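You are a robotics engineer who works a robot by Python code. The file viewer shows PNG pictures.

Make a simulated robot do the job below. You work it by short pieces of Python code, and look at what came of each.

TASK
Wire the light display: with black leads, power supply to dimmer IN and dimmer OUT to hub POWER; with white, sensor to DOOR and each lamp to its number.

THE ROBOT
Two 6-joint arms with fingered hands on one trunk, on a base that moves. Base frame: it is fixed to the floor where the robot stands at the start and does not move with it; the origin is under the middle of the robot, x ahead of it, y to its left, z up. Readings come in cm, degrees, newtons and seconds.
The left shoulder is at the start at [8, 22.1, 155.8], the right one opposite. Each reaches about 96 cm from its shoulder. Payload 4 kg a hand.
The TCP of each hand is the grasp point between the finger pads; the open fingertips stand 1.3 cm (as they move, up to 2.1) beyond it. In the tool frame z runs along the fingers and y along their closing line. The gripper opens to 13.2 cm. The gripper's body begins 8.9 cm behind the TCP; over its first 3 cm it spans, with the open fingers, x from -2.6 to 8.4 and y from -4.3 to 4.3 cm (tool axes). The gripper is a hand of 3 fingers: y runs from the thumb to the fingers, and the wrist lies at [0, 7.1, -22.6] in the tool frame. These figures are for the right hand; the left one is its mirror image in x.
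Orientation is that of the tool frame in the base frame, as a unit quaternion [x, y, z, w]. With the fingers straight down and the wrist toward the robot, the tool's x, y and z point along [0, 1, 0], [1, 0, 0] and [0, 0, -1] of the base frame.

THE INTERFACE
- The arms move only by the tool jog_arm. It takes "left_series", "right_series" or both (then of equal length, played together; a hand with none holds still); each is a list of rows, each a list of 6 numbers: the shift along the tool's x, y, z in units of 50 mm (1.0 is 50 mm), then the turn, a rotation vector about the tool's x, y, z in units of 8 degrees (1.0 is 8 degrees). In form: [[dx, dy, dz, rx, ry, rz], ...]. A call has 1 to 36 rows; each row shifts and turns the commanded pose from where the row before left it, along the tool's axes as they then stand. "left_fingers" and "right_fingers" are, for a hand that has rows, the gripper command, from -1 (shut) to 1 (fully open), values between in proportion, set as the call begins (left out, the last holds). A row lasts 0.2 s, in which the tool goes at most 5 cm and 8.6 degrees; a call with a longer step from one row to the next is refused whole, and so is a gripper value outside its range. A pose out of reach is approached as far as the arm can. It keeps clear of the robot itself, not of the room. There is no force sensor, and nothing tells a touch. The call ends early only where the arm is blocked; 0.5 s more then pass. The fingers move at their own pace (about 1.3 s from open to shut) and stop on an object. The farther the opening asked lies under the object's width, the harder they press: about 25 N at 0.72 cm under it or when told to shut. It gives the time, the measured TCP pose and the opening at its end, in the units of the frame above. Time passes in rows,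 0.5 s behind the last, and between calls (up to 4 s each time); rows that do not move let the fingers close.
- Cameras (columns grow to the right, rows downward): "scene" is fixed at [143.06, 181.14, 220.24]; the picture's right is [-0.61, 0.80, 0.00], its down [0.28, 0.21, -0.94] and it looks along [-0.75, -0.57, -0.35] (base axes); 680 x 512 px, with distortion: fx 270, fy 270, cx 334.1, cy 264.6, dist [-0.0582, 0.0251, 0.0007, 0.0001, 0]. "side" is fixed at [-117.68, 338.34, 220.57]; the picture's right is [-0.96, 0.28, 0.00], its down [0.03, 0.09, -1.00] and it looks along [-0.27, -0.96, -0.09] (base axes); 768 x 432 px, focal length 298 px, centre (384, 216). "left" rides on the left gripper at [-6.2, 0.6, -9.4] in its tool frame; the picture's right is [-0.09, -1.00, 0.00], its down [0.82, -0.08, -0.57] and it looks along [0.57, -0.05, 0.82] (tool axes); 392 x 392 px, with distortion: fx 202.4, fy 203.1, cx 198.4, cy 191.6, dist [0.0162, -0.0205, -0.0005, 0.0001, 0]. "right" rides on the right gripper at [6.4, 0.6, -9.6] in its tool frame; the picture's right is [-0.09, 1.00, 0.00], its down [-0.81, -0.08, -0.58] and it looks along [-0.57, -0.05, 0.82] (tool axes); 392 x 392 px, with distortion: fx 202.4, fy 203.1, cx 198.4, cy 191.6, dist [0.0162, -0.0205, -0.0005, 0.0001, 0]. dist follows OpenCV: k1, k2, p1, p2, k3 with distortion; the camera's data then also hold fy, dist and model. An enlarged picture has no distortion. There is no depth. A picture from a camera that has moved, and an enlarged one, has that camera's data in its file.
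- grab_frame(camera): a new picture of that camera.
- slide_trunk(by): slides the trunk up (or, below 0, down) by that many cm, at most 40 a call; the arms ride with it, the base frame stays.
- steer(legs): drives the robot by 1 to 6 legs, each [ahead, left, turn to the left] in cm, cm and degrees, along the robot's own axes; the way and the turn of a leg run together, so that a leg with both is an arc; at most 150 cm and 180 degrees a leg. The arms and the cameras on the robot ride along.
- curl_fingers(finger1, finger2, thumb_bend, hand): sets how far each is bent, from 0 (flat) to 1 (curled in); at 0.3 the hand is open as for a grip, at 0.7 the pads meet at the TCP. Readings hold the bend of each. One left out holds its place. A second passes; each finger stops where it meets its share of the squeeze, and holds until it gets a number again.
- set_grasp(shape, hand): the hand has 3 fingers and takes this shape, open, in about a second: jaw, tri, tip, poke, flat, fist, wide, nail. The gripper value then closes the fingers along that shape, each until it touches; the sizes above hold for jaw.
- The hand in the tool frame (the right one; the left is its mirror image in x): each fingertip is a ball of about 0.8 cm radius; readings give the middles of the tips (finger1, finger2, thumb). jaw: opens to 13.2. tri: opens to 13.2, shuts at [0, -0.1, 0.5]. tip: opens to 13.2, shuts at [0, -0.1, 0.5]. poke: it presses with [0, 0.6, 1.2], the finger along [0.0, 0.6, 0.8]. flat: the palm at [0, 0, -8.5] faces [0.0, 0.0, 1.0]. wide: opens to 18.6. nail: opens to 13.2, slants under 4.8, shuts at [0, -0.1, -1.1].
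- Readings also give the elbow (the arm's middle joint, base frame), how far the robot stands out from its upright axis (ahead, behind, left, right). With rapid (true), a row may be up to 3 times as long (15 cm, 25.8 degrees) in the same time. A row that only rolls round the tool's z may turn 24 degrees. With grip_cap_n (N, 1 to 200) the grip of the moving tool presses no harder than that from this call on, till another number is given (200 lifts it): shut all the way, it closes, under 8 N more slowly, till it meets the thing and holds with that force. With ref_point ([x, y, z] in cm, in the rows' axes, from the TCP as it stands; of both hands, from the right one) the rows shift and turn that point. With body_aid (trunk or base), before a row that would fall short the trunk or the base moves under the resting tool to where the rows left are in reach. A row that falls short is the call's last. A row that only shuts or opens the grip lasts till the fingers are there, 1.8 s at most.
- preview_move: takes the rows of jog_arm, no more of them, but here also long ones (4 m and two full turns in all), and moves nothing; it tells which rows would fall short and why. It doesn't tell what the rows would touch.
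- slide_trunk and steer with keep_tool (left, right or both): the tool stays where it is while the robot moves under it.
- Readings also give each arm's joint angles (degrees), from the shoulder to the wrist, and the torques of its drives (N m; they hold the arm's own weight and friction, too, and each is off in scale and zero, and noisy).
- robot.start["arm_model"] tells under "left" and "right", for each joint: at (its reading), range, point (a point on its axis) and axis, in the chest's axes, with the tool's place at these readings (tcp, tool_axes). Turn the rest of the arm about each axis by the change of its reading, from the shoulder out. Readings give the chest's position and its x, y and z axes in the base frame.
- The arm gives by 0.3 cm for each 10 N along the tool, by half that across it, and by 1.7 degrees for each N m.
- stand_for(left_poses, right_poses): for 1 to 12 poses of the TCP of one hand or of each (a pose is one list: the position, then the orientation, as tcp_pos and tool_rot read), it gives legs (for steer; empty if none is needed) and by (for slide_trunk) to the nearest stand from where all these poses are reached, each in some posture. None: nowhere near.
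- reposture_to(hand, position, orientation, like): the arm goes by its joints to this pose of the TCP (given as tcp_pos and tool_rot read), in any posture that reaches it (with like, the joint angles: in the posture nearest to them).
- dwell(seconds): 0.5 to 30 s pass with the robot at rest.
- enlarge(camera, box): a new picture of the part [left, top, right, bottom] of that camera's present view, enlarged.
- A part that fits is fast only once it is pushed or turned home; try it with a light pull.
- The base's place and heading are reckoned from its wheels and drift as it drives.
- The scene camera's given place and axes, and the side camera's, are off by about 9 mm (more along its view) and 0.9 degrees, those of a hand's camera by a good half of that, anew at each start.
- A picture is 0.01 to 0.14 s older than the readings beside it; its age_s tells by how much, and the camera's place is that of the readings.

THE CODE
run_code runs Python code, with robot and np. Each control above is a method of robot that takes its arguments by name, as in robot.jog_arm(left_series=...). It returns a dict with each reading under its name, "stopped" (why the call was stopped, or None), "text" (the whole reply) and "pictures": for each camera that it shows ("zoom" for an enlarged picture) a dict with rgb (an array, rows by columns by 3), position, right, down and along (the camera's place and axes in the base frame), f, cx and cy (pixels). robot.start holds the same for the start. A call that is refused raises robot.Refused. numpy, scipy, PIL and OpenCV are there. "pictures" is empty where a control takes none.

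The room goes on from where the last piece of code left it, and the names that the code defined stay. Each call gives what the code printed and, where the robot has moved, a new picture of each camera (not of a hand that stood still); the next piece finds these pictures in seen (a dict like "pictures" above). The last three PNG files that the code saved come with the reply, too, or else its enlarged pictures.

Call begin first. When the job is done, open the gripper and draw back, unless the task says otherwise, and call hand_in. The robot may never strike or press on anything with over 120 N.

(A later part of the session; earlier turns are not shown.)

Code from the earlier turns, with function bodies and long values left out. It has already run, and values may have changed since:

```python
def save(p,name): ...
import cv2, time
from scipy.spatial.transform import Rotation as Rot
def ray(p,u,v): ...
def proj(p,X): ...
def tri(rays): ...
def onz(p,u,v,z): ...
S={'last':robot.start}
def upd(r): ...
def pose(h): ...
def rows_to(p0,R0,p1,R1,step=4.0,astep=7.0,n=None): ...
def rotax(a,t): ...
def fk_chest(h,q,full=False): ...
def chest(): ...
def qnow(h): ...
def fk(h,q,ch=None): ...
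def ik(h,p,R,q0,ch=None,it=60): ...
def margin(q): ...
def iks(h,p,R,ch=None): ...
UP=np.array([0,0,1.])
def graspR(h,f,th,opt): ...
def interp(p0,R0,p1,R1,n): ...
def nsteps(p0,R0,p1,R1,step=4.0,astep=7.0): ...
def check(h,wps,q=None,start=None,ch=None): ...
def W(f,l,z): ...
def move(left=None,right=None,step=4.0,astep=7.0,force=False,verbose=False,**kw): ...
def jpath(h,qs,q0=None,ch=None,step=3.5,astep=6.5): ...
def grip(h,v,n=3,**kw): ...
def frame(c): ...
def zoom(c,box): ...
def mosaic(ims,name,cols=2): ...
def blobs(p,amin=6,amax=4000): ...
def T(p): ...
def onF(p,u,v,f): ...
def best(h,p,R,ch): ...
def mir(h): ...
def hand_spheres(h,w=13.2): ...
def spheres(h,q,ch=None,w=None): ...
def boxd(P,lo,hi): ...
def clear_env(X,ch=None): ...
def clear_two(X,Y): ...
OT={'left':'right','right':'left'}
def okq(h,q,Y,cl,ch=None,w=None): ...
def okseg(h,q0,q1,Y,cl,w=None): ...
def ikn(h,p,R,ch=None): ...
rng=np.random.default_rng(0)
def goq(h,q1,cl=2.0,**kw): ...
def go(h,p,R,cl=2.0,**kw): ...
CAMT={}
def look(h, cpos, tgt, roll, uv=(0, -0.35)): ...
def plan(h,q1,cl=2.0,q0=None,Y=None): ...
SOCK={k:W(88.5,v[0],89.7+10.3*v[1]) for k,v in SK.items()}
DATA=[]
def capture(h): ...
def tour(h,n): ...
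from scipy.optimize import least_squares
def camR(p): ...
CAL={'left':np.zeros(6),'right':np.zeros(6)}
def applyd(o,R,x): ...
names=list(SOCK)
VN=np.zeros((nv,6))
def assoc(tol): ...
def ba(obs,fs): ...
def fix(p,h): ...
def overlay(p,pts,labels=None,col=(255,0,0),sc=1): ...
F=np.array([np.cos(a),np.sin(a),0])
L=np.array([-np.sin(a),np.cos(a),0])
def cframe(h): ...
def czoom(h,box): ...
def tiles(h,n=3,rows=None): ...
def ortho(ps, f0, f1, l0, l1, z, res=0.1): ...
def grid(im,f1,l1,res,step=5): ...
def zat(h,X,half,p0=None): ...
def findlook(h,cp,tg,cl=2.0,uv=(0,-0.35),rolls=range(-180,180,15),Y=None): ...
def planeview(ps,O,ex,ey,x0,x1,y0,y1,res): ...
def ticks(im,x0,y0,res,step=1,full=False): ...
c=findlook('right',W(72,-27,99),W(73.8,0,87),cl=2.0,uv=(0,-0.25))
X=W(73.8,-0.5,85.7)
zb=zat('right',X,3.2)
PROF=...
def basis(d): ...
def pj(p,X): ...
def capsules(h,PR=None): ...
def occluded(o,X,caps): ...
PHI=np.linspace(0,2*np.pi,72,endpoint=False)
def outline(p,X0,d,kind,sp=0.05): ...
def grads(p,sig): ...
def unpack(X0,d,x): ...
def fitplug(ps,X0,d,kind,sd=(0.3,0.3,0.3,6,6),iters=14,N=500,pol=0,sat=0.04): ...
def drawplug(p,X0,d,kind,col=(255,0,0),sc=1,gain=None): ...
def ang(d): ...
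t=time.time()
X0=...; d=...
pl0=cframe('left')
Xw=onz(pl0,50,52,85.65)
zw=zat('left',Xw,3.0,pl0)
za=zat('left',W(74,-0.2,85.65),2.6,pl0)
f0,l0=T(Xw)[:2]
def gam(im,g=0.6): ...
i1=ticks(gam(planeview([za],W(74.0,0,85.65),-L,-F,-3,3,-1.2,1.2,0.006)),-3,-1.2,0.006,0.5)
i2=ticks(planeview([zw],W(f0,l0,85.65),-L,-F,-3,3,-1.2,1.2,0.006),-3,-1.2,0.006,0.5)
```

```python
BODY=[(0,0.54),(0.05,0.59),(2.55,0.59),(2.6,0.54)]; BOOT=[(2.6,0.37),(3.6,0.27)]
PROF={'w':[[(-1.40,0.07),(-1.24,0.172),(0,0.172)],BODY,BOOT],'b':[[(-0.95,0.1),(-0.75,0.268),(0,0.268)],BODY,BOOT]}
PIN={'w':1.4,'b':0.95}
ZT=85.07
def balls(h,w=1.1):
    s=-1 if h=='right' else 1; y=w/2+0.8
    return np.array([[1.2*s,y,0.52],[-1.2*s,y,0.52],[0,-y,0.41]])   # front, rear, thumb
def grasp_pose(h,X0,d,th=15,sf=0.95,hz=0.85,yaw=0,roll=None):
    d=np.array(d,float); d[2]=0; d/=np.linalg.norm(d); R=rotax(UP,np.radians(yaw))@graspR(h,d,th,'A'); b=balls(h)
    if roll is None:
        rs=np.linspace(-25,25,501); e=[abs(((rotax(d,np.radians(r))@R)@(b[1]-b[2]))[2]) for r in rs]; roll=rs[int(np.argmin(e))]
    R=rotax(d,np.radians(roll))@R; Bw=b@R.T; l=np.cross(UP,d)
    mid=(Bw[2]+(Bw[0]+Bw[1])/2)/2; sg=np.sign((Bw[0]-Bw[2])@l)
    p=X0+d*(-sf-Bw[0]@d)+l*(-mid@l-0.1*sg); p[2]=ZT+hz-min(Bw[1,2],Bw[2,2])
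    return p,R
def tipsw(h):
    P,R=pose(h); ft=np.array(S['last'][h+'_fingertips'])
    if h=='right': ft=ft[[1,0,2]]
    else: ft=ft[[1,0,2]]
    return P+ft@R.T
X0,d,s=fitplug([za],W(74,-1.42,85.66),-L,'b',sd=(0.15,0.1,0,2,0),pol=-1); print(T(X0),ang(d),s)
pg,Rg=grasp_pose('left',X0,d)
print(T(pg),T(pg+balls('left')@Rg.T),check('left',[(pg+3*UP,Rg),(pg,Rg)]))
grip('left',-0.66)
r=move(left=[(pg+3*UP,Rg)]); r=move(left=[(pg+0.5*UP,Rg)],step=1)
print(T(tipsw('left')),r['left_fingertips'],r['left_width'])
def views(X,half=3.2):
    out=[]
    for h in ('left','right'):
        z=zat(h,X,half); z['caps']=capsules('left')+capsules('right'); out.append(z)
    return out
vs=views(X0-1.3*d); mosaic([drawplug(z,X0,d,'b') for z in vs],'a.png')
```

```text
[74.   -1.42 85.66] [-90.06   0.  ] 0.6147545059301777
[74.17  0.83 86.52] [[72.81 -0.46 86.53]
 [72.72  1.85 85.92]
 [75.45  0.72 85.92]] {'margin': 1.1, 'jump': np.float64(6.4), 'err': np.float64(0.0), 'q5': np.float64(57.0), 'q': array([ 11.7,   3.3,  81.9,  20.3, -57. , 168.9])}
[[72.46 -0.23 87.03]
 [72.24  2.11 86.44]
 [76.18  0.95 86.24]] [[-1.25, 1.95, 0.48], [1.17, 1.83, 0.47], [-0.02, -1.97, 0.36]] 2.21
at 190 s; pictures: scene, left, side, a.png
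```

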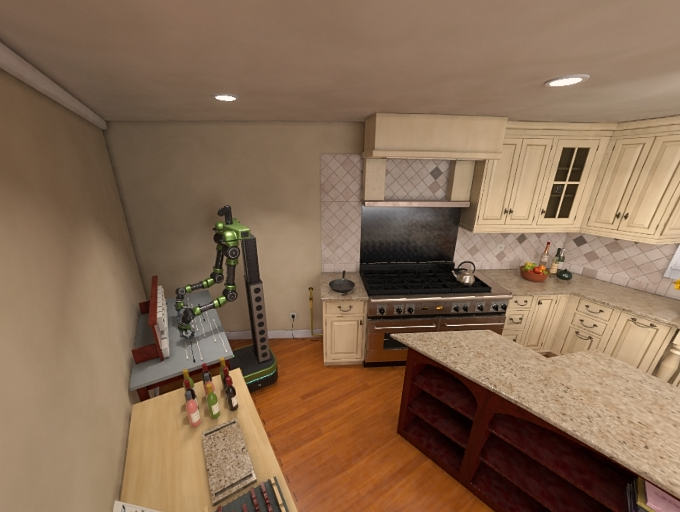

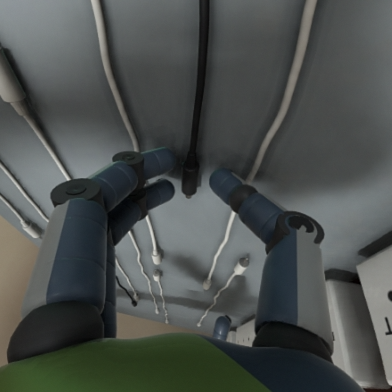

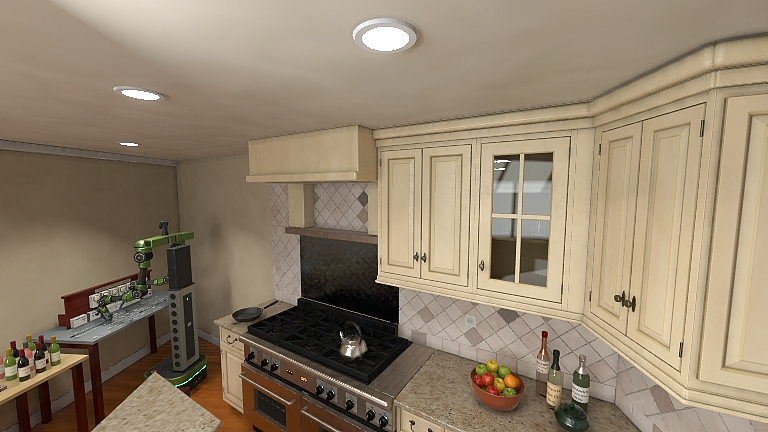

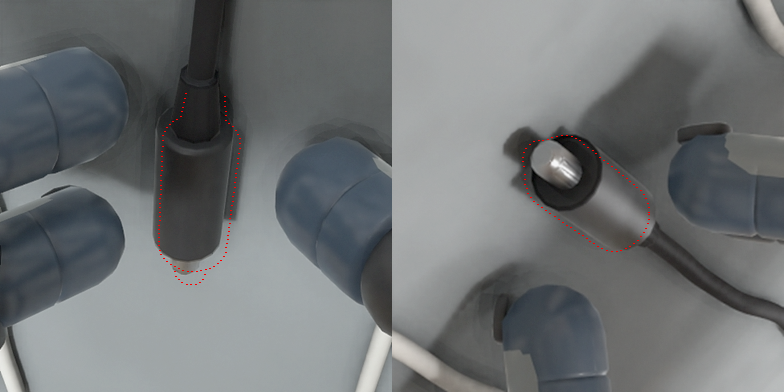

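```python
def rel(h,dp=(0,0,0),drot=None,n=1,**kw):
    P,R=pose(h); R1=R if drot is None else drot@R
    return upd(robot.jog_arm(**{h+'_series':rows_to(P,R,P+np.asarray(dp,float),R1,n=n)},**kw))
X0,d,s=fitplug([vs[0]],X0,d,'b',sd=(0.15,0.15,0,2,0),pol=-1); print(T(X0),ang(d),s)
pg,Rg=grasp_pose('left',X0,d); P,R=pose('left'); print(T(pg-P))
r=move(left=[(pg+0.3*UP,Rg)])
for i in range(4):
    print(T(tipsw('left'))[:,2],np.array(r['left_fingertips']).ravel(),np.array(r['left_joint torques']))
    if i<3: r=rel('left',-0.15*UP)
vs=views(X0-1.3*d); mosaic([drawplug(z,X0,d,'b') for z in vs],'a.png')
```

```text
[73.9  -1.16 85.66] [-91.31   0.  ] 0.5736958053686152
[-0.17  0.06 -0.38]
[87.12 86.51 86.34] [-1.25  1.95  0.48  1.17  1.83  0.47 -0.02 -1.97  0.36] [ 1.05 10.43 -0.94  8.26  0.43  0.29  0.25]
[87.09 86.47 86.32] [-1.25  1.95  0.48  1.17  1.83  0.47 -0.02 -1.97  0.36] [-0.27  8.79 -0.9   7.22  0.32  0.14  0.35]
[86.96 86.35 86.2 ] [-1.25  1.95  0.48  1.17  1.83  0.47 -0.02 -1.97  0.36] [-0.16  7.26 -0.97  6.16  0.07 -0.01  0.27]
[86.95 86.34 86.18] [-1.25  1.95  0.48  1.17  1.83  0.47  0.02 -1.99  0.4 ] [-0.08  7.15 -0.96  4.86  0.18 -0.07  0.15]
at 191 s; pictures: scene, side, a.png
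```

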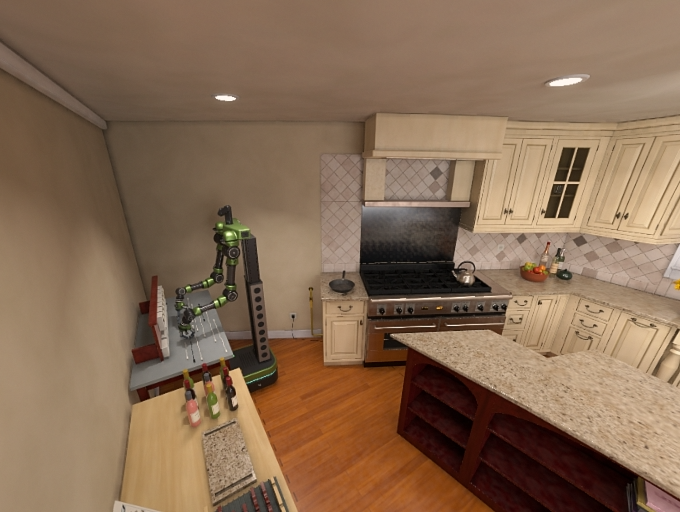

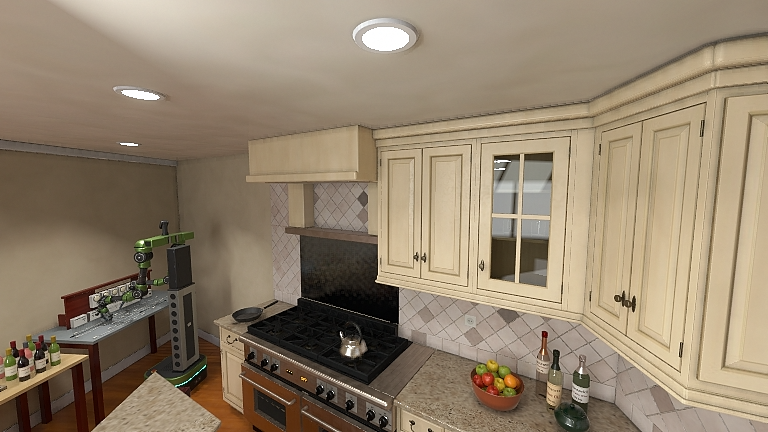

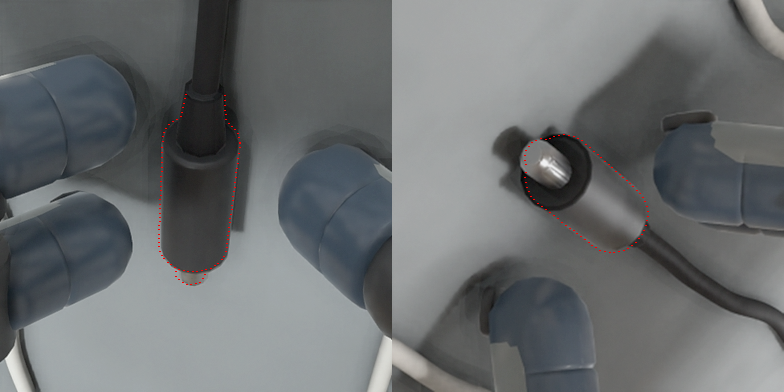

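```python
tw=tipsw('left'); print(T(tw))
z=zat('right',tw.mean(0),3.2)
ims=[ticks(gam(planeview([z],W(74,T(tw[k])[1],ZT),-F,-UP,-3.5,3.5,-3,0.8,0.008),0.8),-3.5,-3,0.008,0.5,True) for k in (2,)]
mosaic(ims,'a.png',1); print(T(z['position']))
```

```text
[[72.43 -0.2  86.95]
 [72.25  2.14 86.34]
 [76.19  0.88 86.18]]
[ 71.91 -27.23  99.56]
at 191 s; pictures: a.png
```

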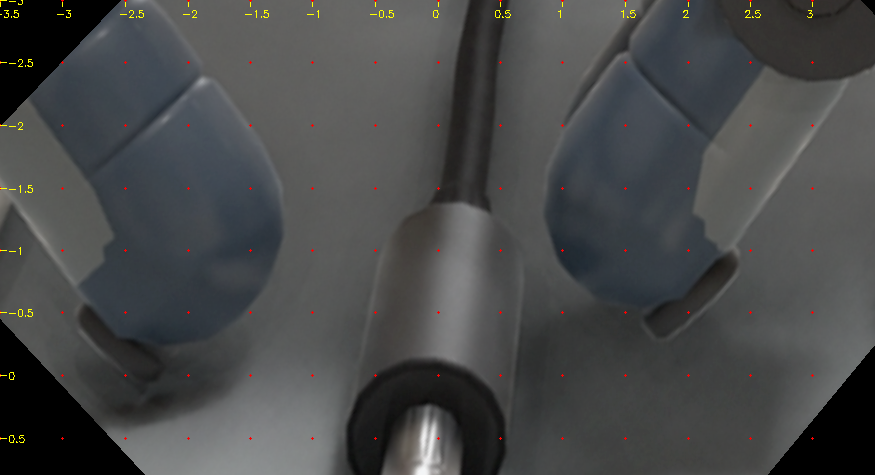

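```python
rel('left',5*UP,n=2)
upd(robot.set_grasp(shape='nail',hand='left')); r=grip('left',-0.68); print(r['left_fingertips'],r['left_width'])
def balls(h,w=1.1):
    s=-1 if h=='right' else 1; y=w/2+0.8
    return np.array([[1.2*s,y,-1.1],[-1.2*s,y,-1.1],[0,-y,-1.17]])   # front, rear, thumb (thumb lowered by its longer nail reach)
pg,Rg=grasp_pose('left',X0,d,th=13,sf=0.95,hz=1.03); print(T(pg),T(pg+balls('left')@Rg.T))
r=move(left=[(pg+2*UP,Rg)]); r=move(left=[(pg+0.5*UP,Rg)],step=1)
vs=views(X0-1.3*d)
X0,d,s=fitplug([vs[0]],X0,d,'b',sd=(0.15,0.15,0,2,0),pol=-1); print(T(X0),ang(d),s)
pg,Rg=grasp_pose('left',X0,d,th=13,sf=0.95,hz=1.03); P,R=pose('left'); print(T(pg-P))
r=move(left=[(pg+0.15*UP,Rg)])
for i in range(3):
    print(T(tipsw('left'))[:,2],np.array(r['left_fingertips']).ravel(),np.array(r['left_joint torques']))
    if i<2: r=rel('left',-0.12*UP)
def sideview(h,name='a.png'):
    tw=tipsw(h); z=zat(OT[h],tw.mean(0),3.5)
    return ticks(gam(planeview([z],W(T(tw.mean(0))[0],T(tw[2])[1],ZT),-F,-UP,-3.5,3.5,-3,0.9,0.01),0.8),-3.5,-3,0.01,0.5,True)
vs=views(X0-1.3*d); mosaic([drawplug(vs[0],X0,d,'b'),sideview('left')],'a.png')
```

```text
[[-1.24, 1.88, -1.1], [1.19, 1.9, -1.03], [0.04, -1.94, -1.23]] 2.06
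[73.91  0.71 85.14] [[72.71 -0.18 86.64]
 [72.7   2.16 86.1 ]
 [75.39  0.94 86.1 ]]
[73.97 -1.08 85.66] [-91.28   0.  ] 0.5832945150372694
[ 0.02  0.08 -0.32]
[86.7  86.24 86.16] [-1.24  1.88 -1.1   1.19  1.9  -1.03  0.04 -1.94 -1.23] [ 0.24 11.26 -0.97  8.09  0.44  0.37  0.22]
[86.72 86.25 86.17] [-1.24  1.88 -1.1   1.19  1.9  -1.03  0.04 -1.94 -1.23] [ 0.94 10.41 -0.97  8.01  0.44  0.52  0.24]
[86.64 86.17 86.11] [-1.24  1.88 -1.1   1.19  1.9  -1.03  0.04 -1.94 -1.23] [ 0.8   9.91 -0.99  7.27  0.24  0.31  0.17]
at 199 s; pictures: scene, left, side, a.png
```

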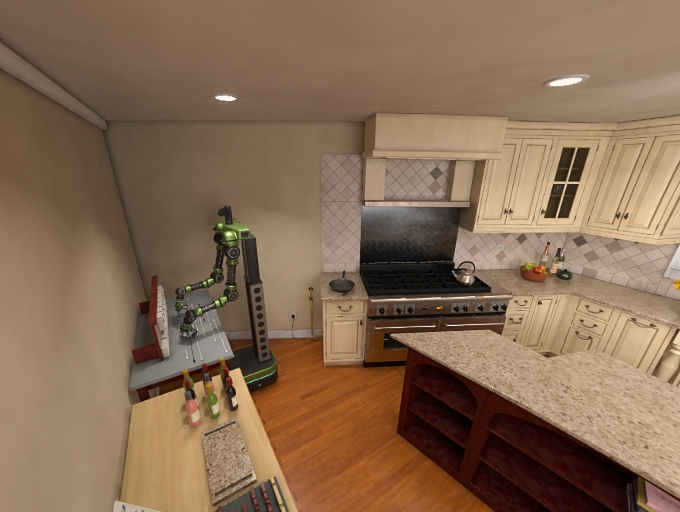

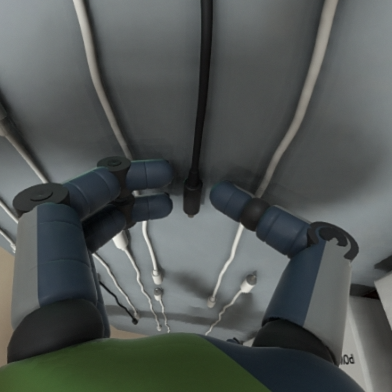

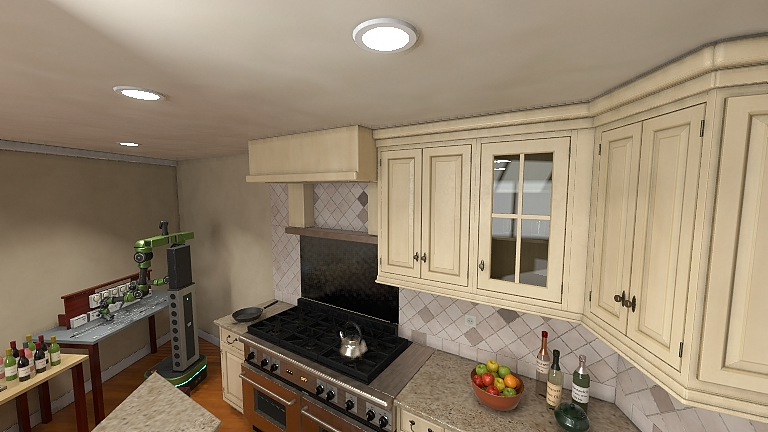

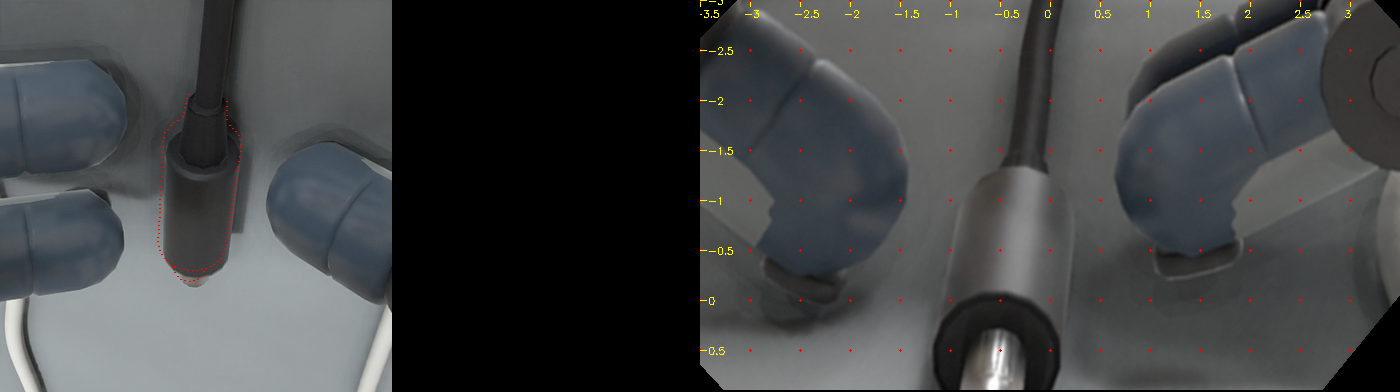

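```python
r=rel('left',-0.1*UP)
r=grip('left',-1,n=4,grip_cap_n=15); print(r['left_width'],r['left_fingertips'],r['left_bend'],T(tipsw('left')))
i1=sideview('left'); v1=views(X0-1.3*d)[0]
r=rel('left',1.6*UP,n=3); print(r['left_width'],r['left_fingertips'],T(tipsw('left')))
vs=views(X0-1.3*d+1.5*UP)
mosaic([v1,i1,vs[0],vs[1]],'a.png')
```

```text
0.28 [[-1.17, 1.03, -1.01], [1.16, 1.06, -0.95], [0.04, -1.02, -1.33]] [0.73, 0.73, 0.57] [[72.94 -0.15 86.35]
 [72.95  2.14 85.9 ]
 [75.04  0.99 86.22]]
0.01 [[-1.23, 0.34, -1.19], [1.14, 0.44, -1.22], [0.01, -0.49, -1.46]] [[73.45 -0.01 87.88]
 [73.53  2.29 87.31]
 [74.39  1.12 87.74]]
at 203 s; pictures: scene, left, side, a.png
```

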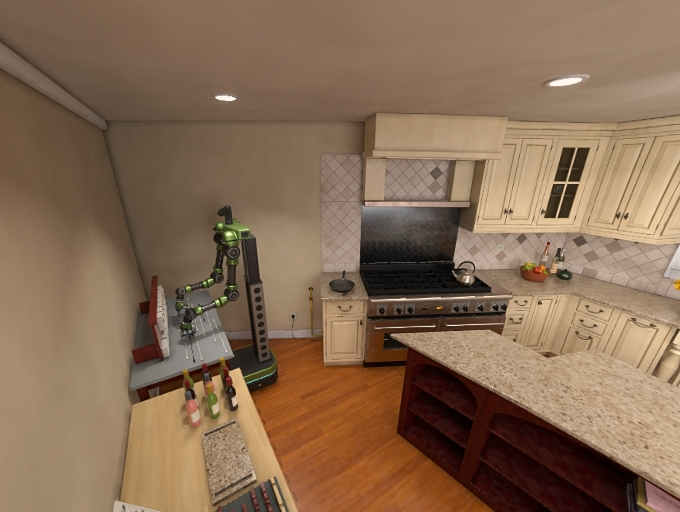

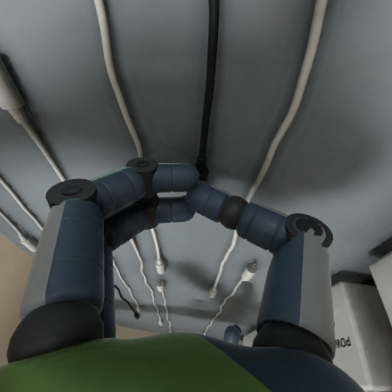

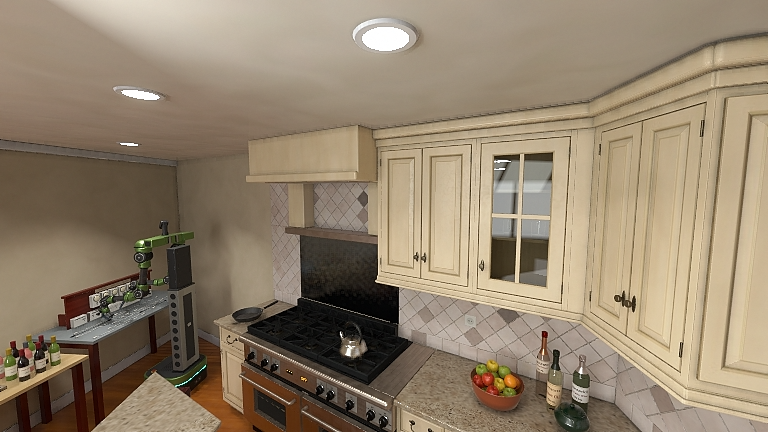

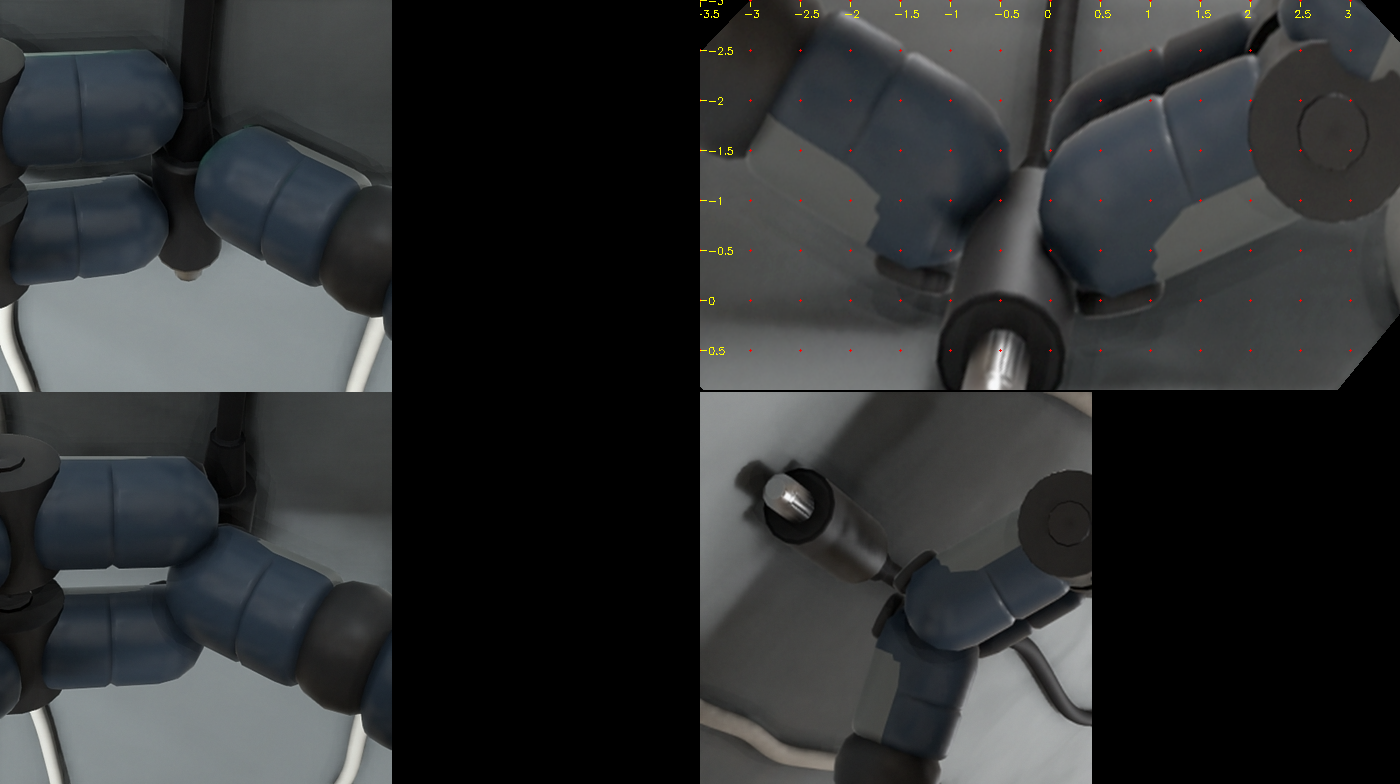

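```python
r=grip('left',-0.68)
pg,Rg=grasp_pose('left',X0,d,th=10,sf=0.95,hz=1.0)
r=move(left=[(pg+0.3*UP,Rg)],step=1)
for i in range(6):
    print(T(tipsw('left'))[:,2],T(pose('left')[0]),np.array(r['left_fingertips'])[:,1:].ravel(),np.array(r['left_joint torques']))
    if i<5: r=rel('left',-0.2*UP)
vs=views(X0-1.3*d); mosaic([drawplug(vs[0],X0,d,'b'),sideview('left')],'a.png')
```

```text
[87.04 86.61 86.49] [74.04  0.83 85.56] [ 1.83 -1.11  1.95 -1.09 -1.89 -1.14] [ 0.07 10.13 -0.96  8.36  0.27  0.57  0.3 ]
[86.89 86.46 86.34] [74.12  0.89 85.41] [ 1.83 -1.11  1.95 -1.09 -1.89 -1.14] [ 0.77  9.86 -0.99  8.18  0.41  0.56  0.21]
[86.65 86.22 86.1 ] [74.    0.93 85.17] [ 1.83 -1.11  1.95 -1.09 -1.89 -1.14] [ 0.64 10.74 -0.94  8.1   0.39  0.58  0.2 ]
[86.48 86.05 86.2 ] [74.14  0.79 85.  ] [ 1.83 -1.11  1.95 -1.09 -1.85 -1.4 ] [ 0.64  8.46 -0.9   7.32  0.11  0.41  0.17]
[86.44 86.02 86.02] [74.17  0.79 84.97] [ 1.83 -1.11  1.95 -1.09 -1.81 -1.24] [ 0.71  7.94 -0.94  5.41 -0.01  0.29  0.07]
[86.39 85.97 85.99] [74.34  0.78 84.93] [ 1.83 -1.11  1.95 -1.09 -1.81 -1.24] [ 1.34  5.92 -1.05  4.88 -0.34  0.25 -0.01]
at 208 s; pictures: scene, left, side, a.png
```

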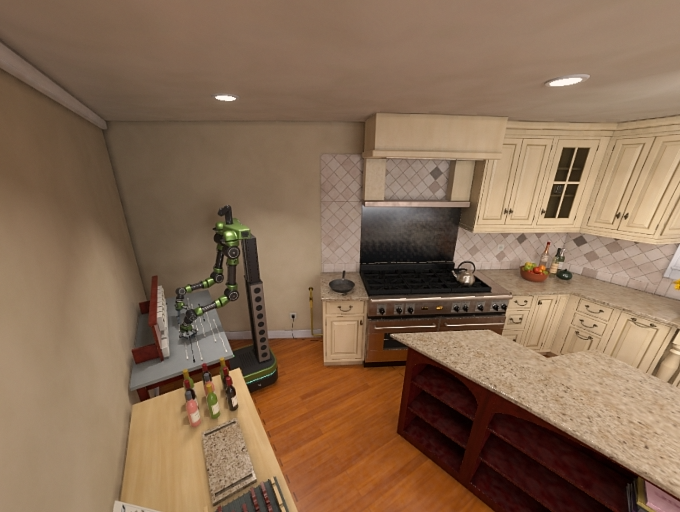

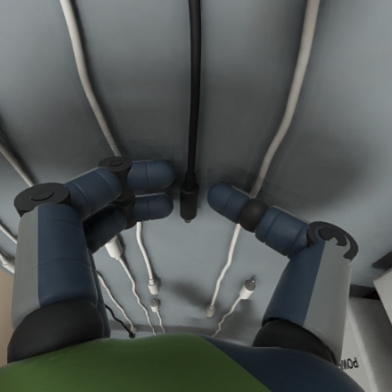

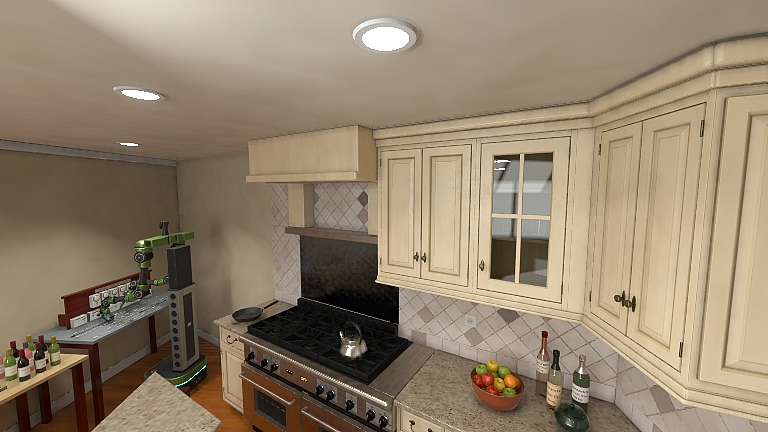

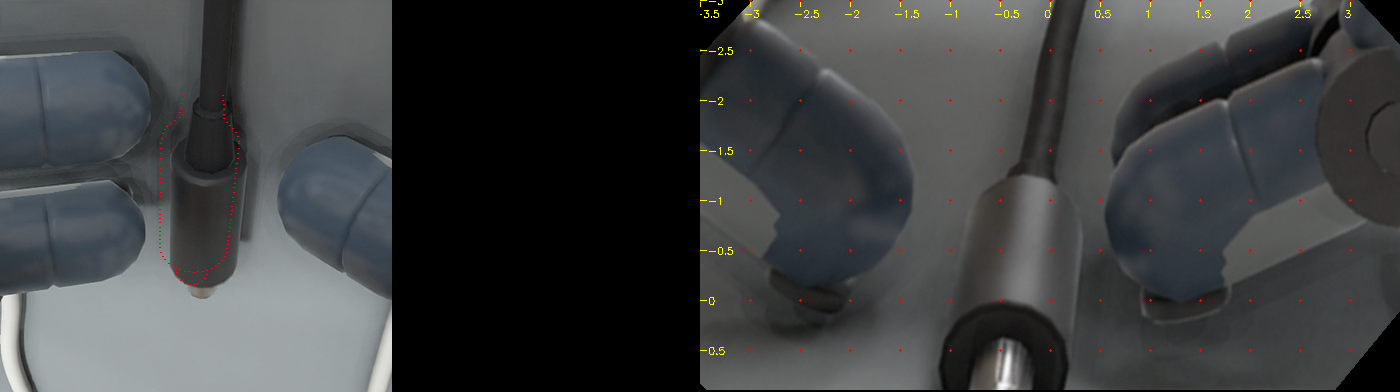

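```python
r=grip('left',-1,n=4,grip_cap_n=8); print(r['left_width'],r['left_fingertips'],r['left_bend'],T(tipsw('left')))
i1=sideview('left'); v1=views(X0-1.3*d)[0]
for i in range(3):
    r=rel('left',0.6*UP,n=1); print(r['left_width'],r['left_fingertips'],T(tipsw('left'))[:,2])
vs=views(X0-1.3*d+1.3*UP)
mosaic([v1,i1,vs[0],vs[1]],'a.png')
```

```text
0.75 [[-1.2, 0.8, -1.19], [1.28, 1.09, -1.07], [0.03, -1.11, -1.32]] [0.74, 0.73, 0.55] [[73.27 -0.07 86.13]
 [73.58  2.39 85.78]
 [75.49  1.15 85.94]]
0.59 [[-1.22, 0.87, -1.0], [1.28, 1.09, -1.07], [-0.02, -1.12, -1.28]] [86.51 85.98 86.27]
0.6 [[-1.22, 0.87, -1.0], [1.15, 0.97, -1.12], [-0.02, -1.12, -1.28]] [87.1  86.55 86.84]
0.6 [[-1.22, 0.87, -1.0], [1.15, 0.97, -1.12], [-0.02, -1.12, -1.28]] [87.65 87.1  87.39]
at 212 s; pictures: scene, left, side, a.png
```

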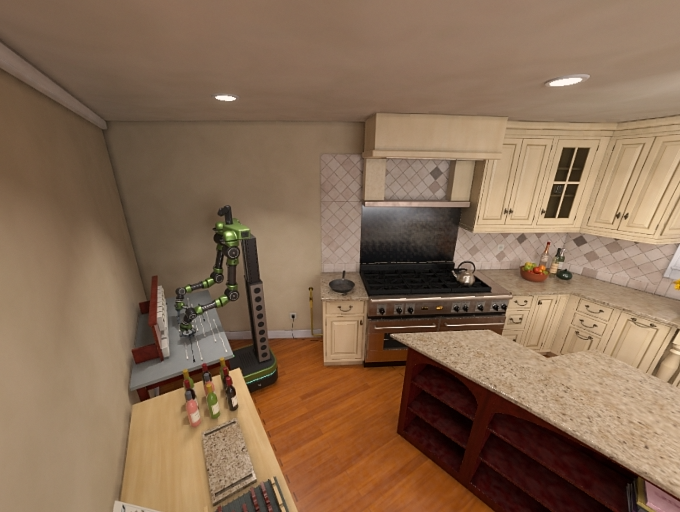

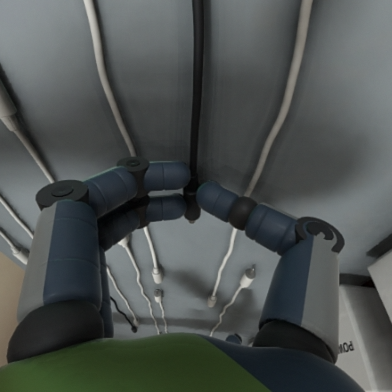

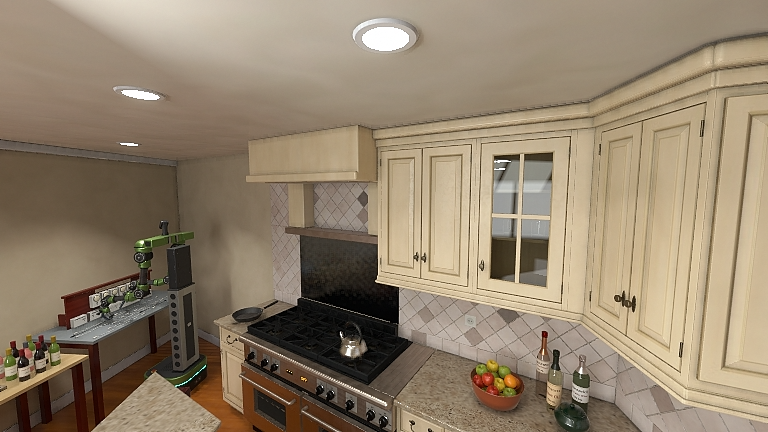

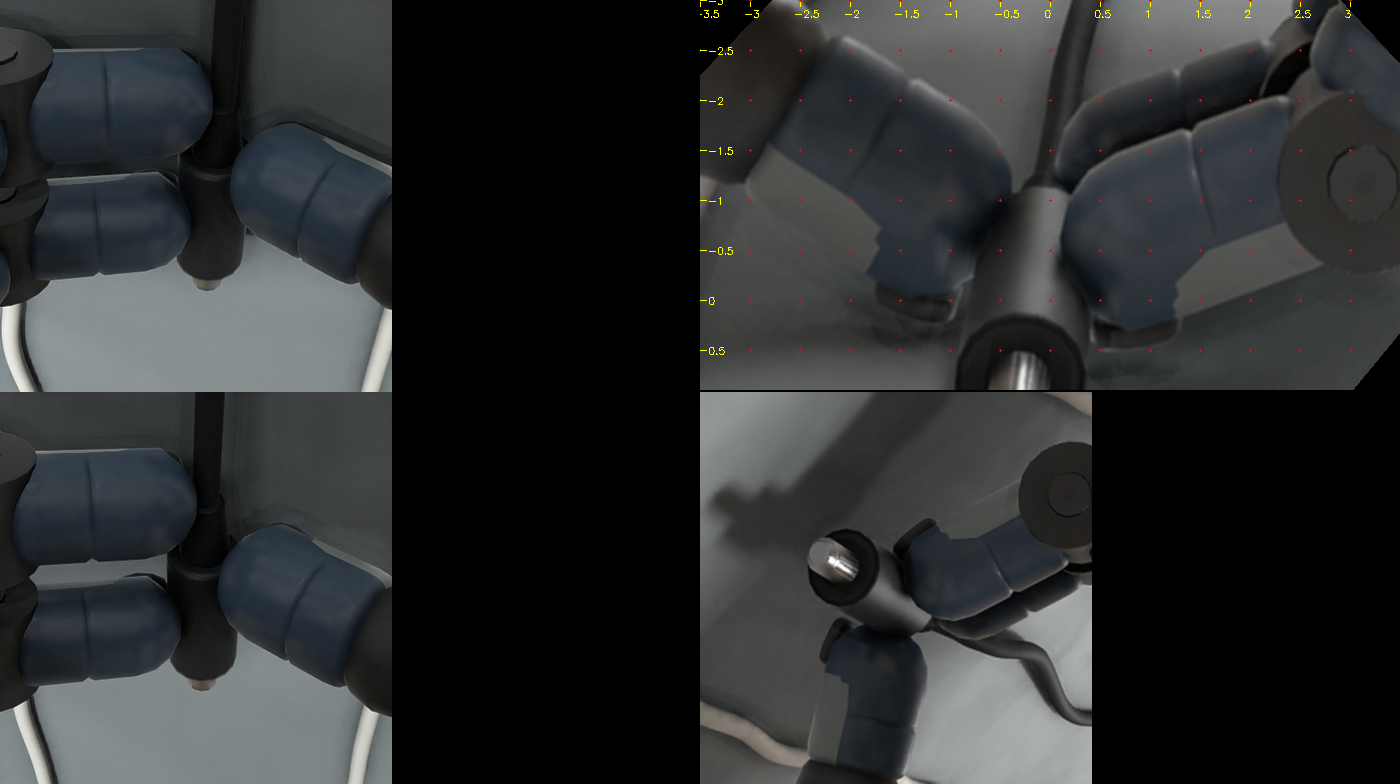

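```python
def inhand(h,X0,d):
    P,R=pose(h); return R.T@(X0-P),R.T@d
def fromhand(h,g):
    P,R=pose(h); return P+R@g[0],R@g[1]
def ballrel(h,X0,d):
    B=basis(d); return (tipsw(h)-X0)@B
X1,d1,s=fitplug(vs,W(74.25,-1.45,87),d,'b',sd=(0.3,0.2,0.3,4,6),pol=-1,iters=18); print(T(X1),ang(d1),s,inhand('left',X1,d1)); print(ballrel('left',X1,d1))
ims=[drawplug(z,X1,d1,'b') for z in vs]
r=upd(robot.dwell(seconds=10)); print(r['left_width'],r['left_fingertips'])
vs=views(X0-1.3*d+1.3*UP)
X2,d2,s=fitplug(vs,X1,d1,'b',sd=(0.15,0.15,0.15,3,3),pol=-1); print(T(X2),ang(d2),s,inhand('left',X2,d2))
mosaic(ims+[drawplug(z,X2,d2,'b') for z in vs],'a.png')
```

```text
[74.2  -1.59 86.89] [-88.11  -0.61] 0.6292624909477406 (array([ 2.7 , -0.  , -0.17]), array([ 0.98, -0.06,  0.18]))
[[-1.75 -0.8   0.74]
 [-4.05 -0.63  0.17]
 [-2.81  1.33  0.46]]
0.6 [[-1.22, 0.87, -1.0], [1.15, 0.97, -1.12], [-0.02, -1.12, -1.28]]
[74.22 -1.56 86.91] [-88.23  -0.68] 0.6409662761339147 (array([ 2.68,  0.  , -0.17]), array([ 0.98, -0.05,  0.19]))
at 222 s; pictures: scene, side, a.png
```

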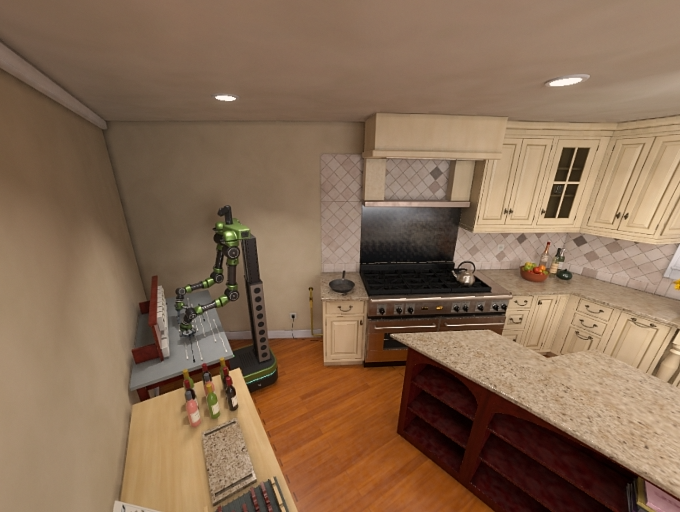

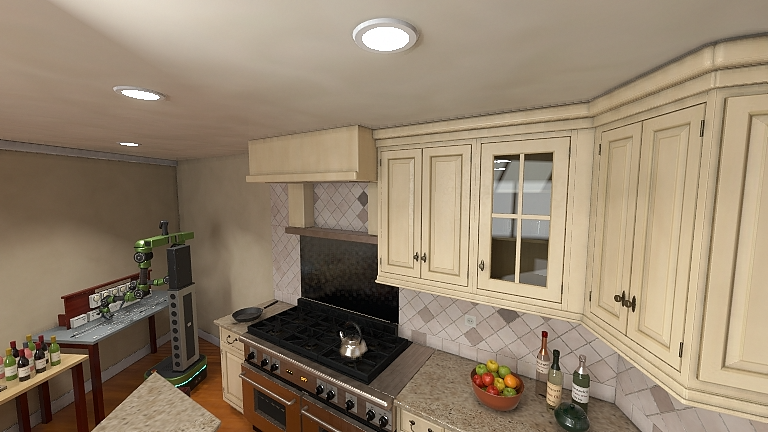

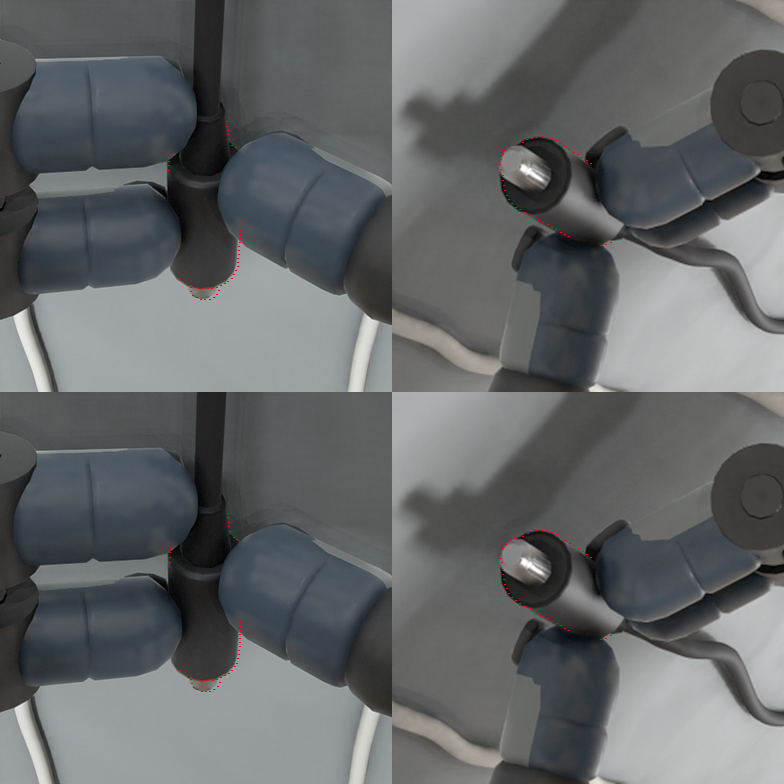

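```python
def drawballs(p,hs,im=None,r=0.8):
    im=np.ascontiguousarray(gam(np.asarray(p['rgb']),0.7)) if im is None else im
    for h in hs:
        for c in tipsw(h):
            v=c-p['position']; D=np.linalg.norm(v); v=v/D; e1=np.cross(v,UP); e1/=np.linalg.norm(e1); e2=np.cross(v,e1)
            for u,w in pj(p,c+r*(np.cos(PHI)[:,None]*e1+np.sin(PHI)[:,None]*e2)):
                if 0<=u<im.shape[1]-1 and 0<=w<im.shape[0]-1: im[int(round(w)),int(round(u))]=(0,255,0)
    return im
tw=tipsw('left').mean(0)
a1=zat('left',tw,2.3); a2=zat('right',tw,2.6); tr=tipsw('right'); a3=zat('right',tr[:2].mean(0),2.3); a4=zat('right',tr[2],2.3)
mosaic([drawballs(a1,['left']),drawballs(a2,['left']),drawballs(a3,['right']),drawballs(a4,['right'])],'a.png')
```

```text
at 222 s; pictures: a.png
```

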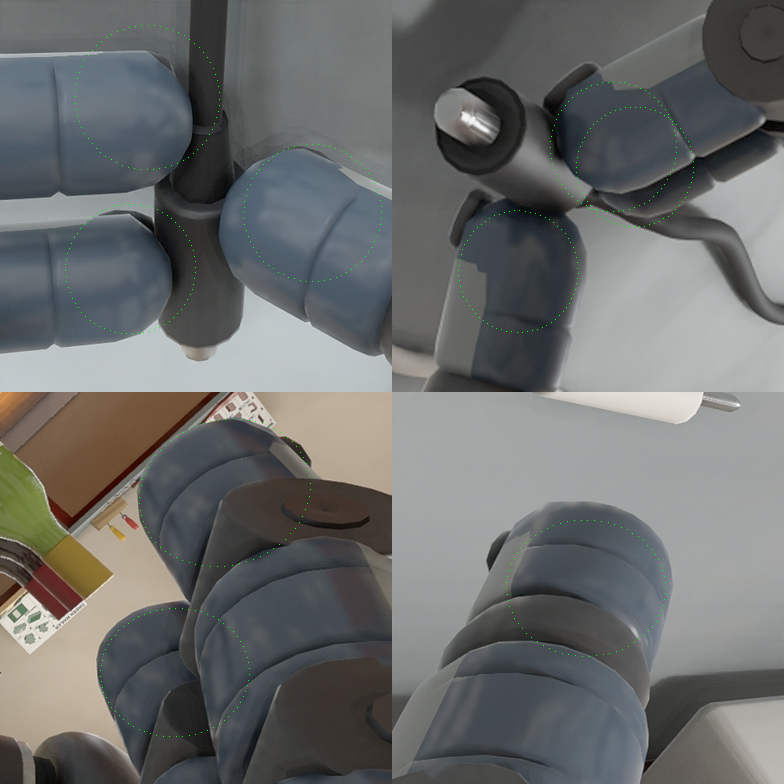

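```python
def camintool(p,r,h):
    P=np.array(r[h+'_tcp_pos']); R=Rot.from_quat(r[h+'_tool_rot']).as_matrix(); return R.T@(p['position']-P),R.T@camR(p)
for h in ('left','right'):
    A=[camintool(d_['p0'],d_['r'],h) for d_ in DATA if d_['h']==h]
    t=np.array([x[0] for x in A]); Rm=Rot.from_matrix([x[1] for x in A]); mR=Rm.mean()
    print(h,t.mean(0),t.std(0),np.degrees((mR.inv()*Rm).as_rotvec()).std(0))
    CAMT[h]=(t.mean(0),mR.as_matrix())
    for k in range(2):
        rr=robot.grab_frame(camera=h); x=camintool(rr['pictures'][h],S['last'],h); print(' now',x[0],np.degrees(Rot.from_matrix(mR.as_matrix().T@x[1]).as_rotvec()),[k for k in rr.keys()])
    E=[]
    for d_ in DATA:
        if d_['h']!=h: continue
        r=d_['r']; C=np.array(r['chest axes']).T; P,R=fk(h,d_['q'],(np.array(r['chest position']),C)); E.append(T(P-np.array(r[h+'_tcp_pos'])))
    print(' fk-tcp',np.mean(E,0),np.std(E,0))
    print(' VN',VN[[d_['h']==h for d_ in DATA]].std(0))
```

```text
left [-6.27  0.61 -9.47] [0.08 0.06 0.08] [0.08 0.1  0.08]
 now [-6.04  0.8  -9.51] [ 0.12 -0.1  -0.07] ['stopped', 'text', 'taken', 'pictures']
 now [-6.04  0.8  -9.51] [ 0.12 -0.1  -0.07] ['stopped', 'text', 'taken', 'pictures']
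 fk-tcp [-0.28  0.09  0.12] [0.09 0.07 0.09]
 VN [0.03 0.05 0.04 0.07 0.07 0.06]
right [ 6.41  0.58 -9.72] [0.1  0.07 0.06] [0.1  0.09 0.08]
 now [ 6.4   0.58 -9.63] [0.02 0.04 0.08] ['stopped', 'text', 'taken', 'pictures']
 now [ 6.4   0.58 -9.63] [0.02 0.04 0.08] ['stopped', 'text', 'taken', 'pictures']
 fk-tcp [-0.22  0.08  0.12] [0.08 0.07 0.09]
 VN [0.06 0.07 0.05 0.06 0.08 0.09]
at 222 s; pictures: none, as the robot has not moved
```

```python
G={'R':np.eye(3),'t':np.zeros(3)}
CT={h:applyd(CAMT[h][0],CAMT[h][1],CAL[h]) for h in ('left','right')}
def rawpose(h):
    r=S['last']; return G['R']@np.array(r[h+'_tcp_pos'],float)+G['t'],G['R']@Rot.from_quat(r[h+'_tool_rot']).as_matrix()
def upd(r):
    S['last']=r; S['pose']={h:rawpose(h) for h in ('left','right')}; S['shot']={}
    if r.get('stopped'): print('STOPPED:',r['stopped'])
    return r
def pose(h): return S['pose'][h]
def chest():
    r=S['last']; C=np.array(r['chest axes']).T; u,_,vt=np.linalg.svd(C); return G['R']@np.array(r['chest position'],float)+G['t'],G['R']@u@vt
def repose(p):
    P,R=pose(p['h']); t,Rc=CT[p['h']]; p['position']=P+R@t; p['right'],p['down'],p['along']=(R@Rc).T
    p['caps']=capsules('left')+capsules('right'); return p
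def cframe(h):
    if h not in S['shot']:
        p=dict(frame(h)); p['h']=h; Rt=G['R']@camR(p)@CAMT[h][1].T; Pt=G['R']@np.array(p['position'])+G['t']-Rt@CAMT[h][0]; P,R=rawpose(h)
        S['pose'][h]=((P+Pt)/2,R@Rot.from_rotvec(Rot.from_matrix(R.T@Rt).as_rotvec()*0.6).as_matrix()); S['shot'][h]=p
    return repose(S['shot'][h])
def czoom(h,box):
    cframe(h); p=dict(zoom(h,box)); p['h']=h; return repose(p)
upd(S['last'])
USED=set()
def locate(h,extra=(),maxt=3,sp=0.06,sr=0.07,tol=0.5,verbose=False,skip=()):
    p0=cframe(h); ks=[k for k in names if k not in USED and k not in skip]; X=np.array([SOCK[k] for k in ks]); uv=proj(p0,X); dep=(X-p0['position'])@p0['along']
    dist=np.linalg.norm(X-p0['position'],axis=1); cosv=(X-p0['position'])@F/dist
    ok=(dep>0.6*dist)&(uv.min(1)>6)&(uv[:,0]<386)&(uv[:,1]<330)&(cosv>0.2)&~occluded(p0['position'],X,p0['caps'])
    tl=list(extra); todo=ok.copy()
    for t in tl:
        u=pj(t,X); todo&=~((u.min(1)>15)&(u.max(1)<377))
    for _ in range(maxt):
        if not todo.any(): break
        best=None
        for i in np.nonzero(todo)[0]:
            for du in (-45,0,45):
                for dv in (-45,0,45):
                    c=np.clip(uv[i]+[du,dv],65,327); m=todo&(np.abs(uv-c).max(1)<56); s=(m*cosv/dist).sum()-1e-6*(abs(du)+abs(dv))
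                    if best is None or s>best[0]: best=(s,c,m)
        if not best[2].any(): break
        c=best[1]; tl.append(czoom(h,[c[0]-65,c[1]-65,c[0]+65,c[1]+65])); todo&=~best[2]
    ob=[]
    for t in tl:
        repose(t); B=blobs2(t,np.median(dist[ok]) if ok.any() else 20)
        if not len(B): continue
        B=np.array(B); u=pj(t,X)
        for i in np.nonzero(ok)[0]:
            e=np.linalg.norm(B[:,:2]-u[i],axis=1)*dep[i]/t['f']; j=e.argmin(); sz=B[j,2]*dep[i]/t['f']; ex=0.72 if ks[i] in('PS','IN','OUT','HP') else 0.51
            if e[j]<tol and 0.7<sz/ex<1.45: ob.append((i,(B[j,0]-t['cx'])/t['f'],(B[j,1]-t['cy'])/t['f']))
    if not ob:
        if verbose: print(h,'no sockets')
        return 0
    ob=np.array(ob); ii=ob[:,0].astype(int); P,R=pose(h); t,Rc=CT[h]
    def new(x): return P+x[:3],Rot.from_rotvec(np.radians(x[3:])).as_matrix()@R
    def res(x):
        P1,R1=new(x); c=(X[ii]-(P1+R1@t))@(R1@Rc); e=(c[:,:2]/c[:,2:]-ob[:,1:])*c[:,2:]/0.008
        return np.r_[e.ravel(),x[:3]/sp,x[3:]/sr]
    s=least_squares(res,np.zeros(6),loss='soft_l1',f_scale=2); S['pose'][h]=new(s.x)
    for t_ in list(extra)+[p0]: repose(t_)
    if verbose: print(h,'locate',[ks[i] for i in ii],'shift',T(s.x[:3]),s.x[3:],'res',np.abs(s.fun[:-6]).max().round(1))
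    return len(set(ii))
def blobs2(p,dist):
    g=cv2.cvtColor(np.asarray(p['rgb']).astype(np.uint8),cv2.COLOR_RGB2GRAY).astype(np.float32)
    k=int(np.clip(p['f']*1.3/dist,15,141))|1
    bg=cv2.morphologyEx(cv2.GaussianBlur(g,(0,0),1),cv2.MORPH_CLOSE,np.ones((k,k),np.uint8)); rel=g/np.maximum(bg,1)
    m=((rel<0.55)&(bg>40)).astype(np.uint8); n,lab,st,cen=cv2.connectedComponentsWithStats(m); out=[]
    for i in range(1,n):
        x,y,w,h,A=st[i]
        if A<8 or x==0 or y==0 or x+w>=g.shape[1] or y+h>=g.shape[0]: continue
        ys,xs=np.nonzero(lab==i); C=np.cov(np.stack([xs,ys]))+np.eye(2)/12; ev=np.linalg.eigvalsh(C)
        if A/(4*np.pi*np.sqrt(ev[0]*ev[1]))<0.95 or ev[1]/ev[0]>22: continue
        mm=cv2.dilate((lab==i).astype(np.uint8),np.ones((3,3),np.uint8))>0; yy,xx=np.nonzero(mm); ww=np.clip((0.8-rel[yy,xx])/0.5,0,1)
        out.append((float((xx*ww).sum()/ww.sum()),float((yy*ww).sum()/ww.sum()),4*np.sqrt(ev[1]),4*np.sqrt(ev[0])))
    return out
def views(X,half=3.2): return [zat(h,X,half) for h in ('left','right')]
print(locate('right',verbose=True),locate('left',verbose=True))
vs=views(X2-1.3*d2,2.8)
X2,d2,s=fitplug(vs,X2,d2,'b',sd=(0.25,0.25,0.25,3,3),pol=-1); print(T(X2),ang(d2),s,inhand('left',X2,d2)); print(ballrel('left',X2,d2))
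GR={'left':inhand('left',X2,d2)}
mosaic([drawballs(z,['left'],drawplug(z,X2,d2,'b')) for z in vs],'a.png')
```

```text
right locate ['IN', 'OUT', 'IN', 'OUT', 'L2'] shift [-0.03  0.03  0.03] [0.06 0.02 0.02] res 0.3
left no sockets
3 0
[74.25 -1.43 86.9 ] [-89.07   0.59] 0.6794009781362436 (array([ 2.44, -0.13, -0.18]), array([ 0.99, -0.04,  0.16]))
[[-1.47 -0.97  0.82]
 [-3.78 -0.83  0.29]
 [-2.57  1.15  0.57]]
at 222 s; pictures: a.png
```

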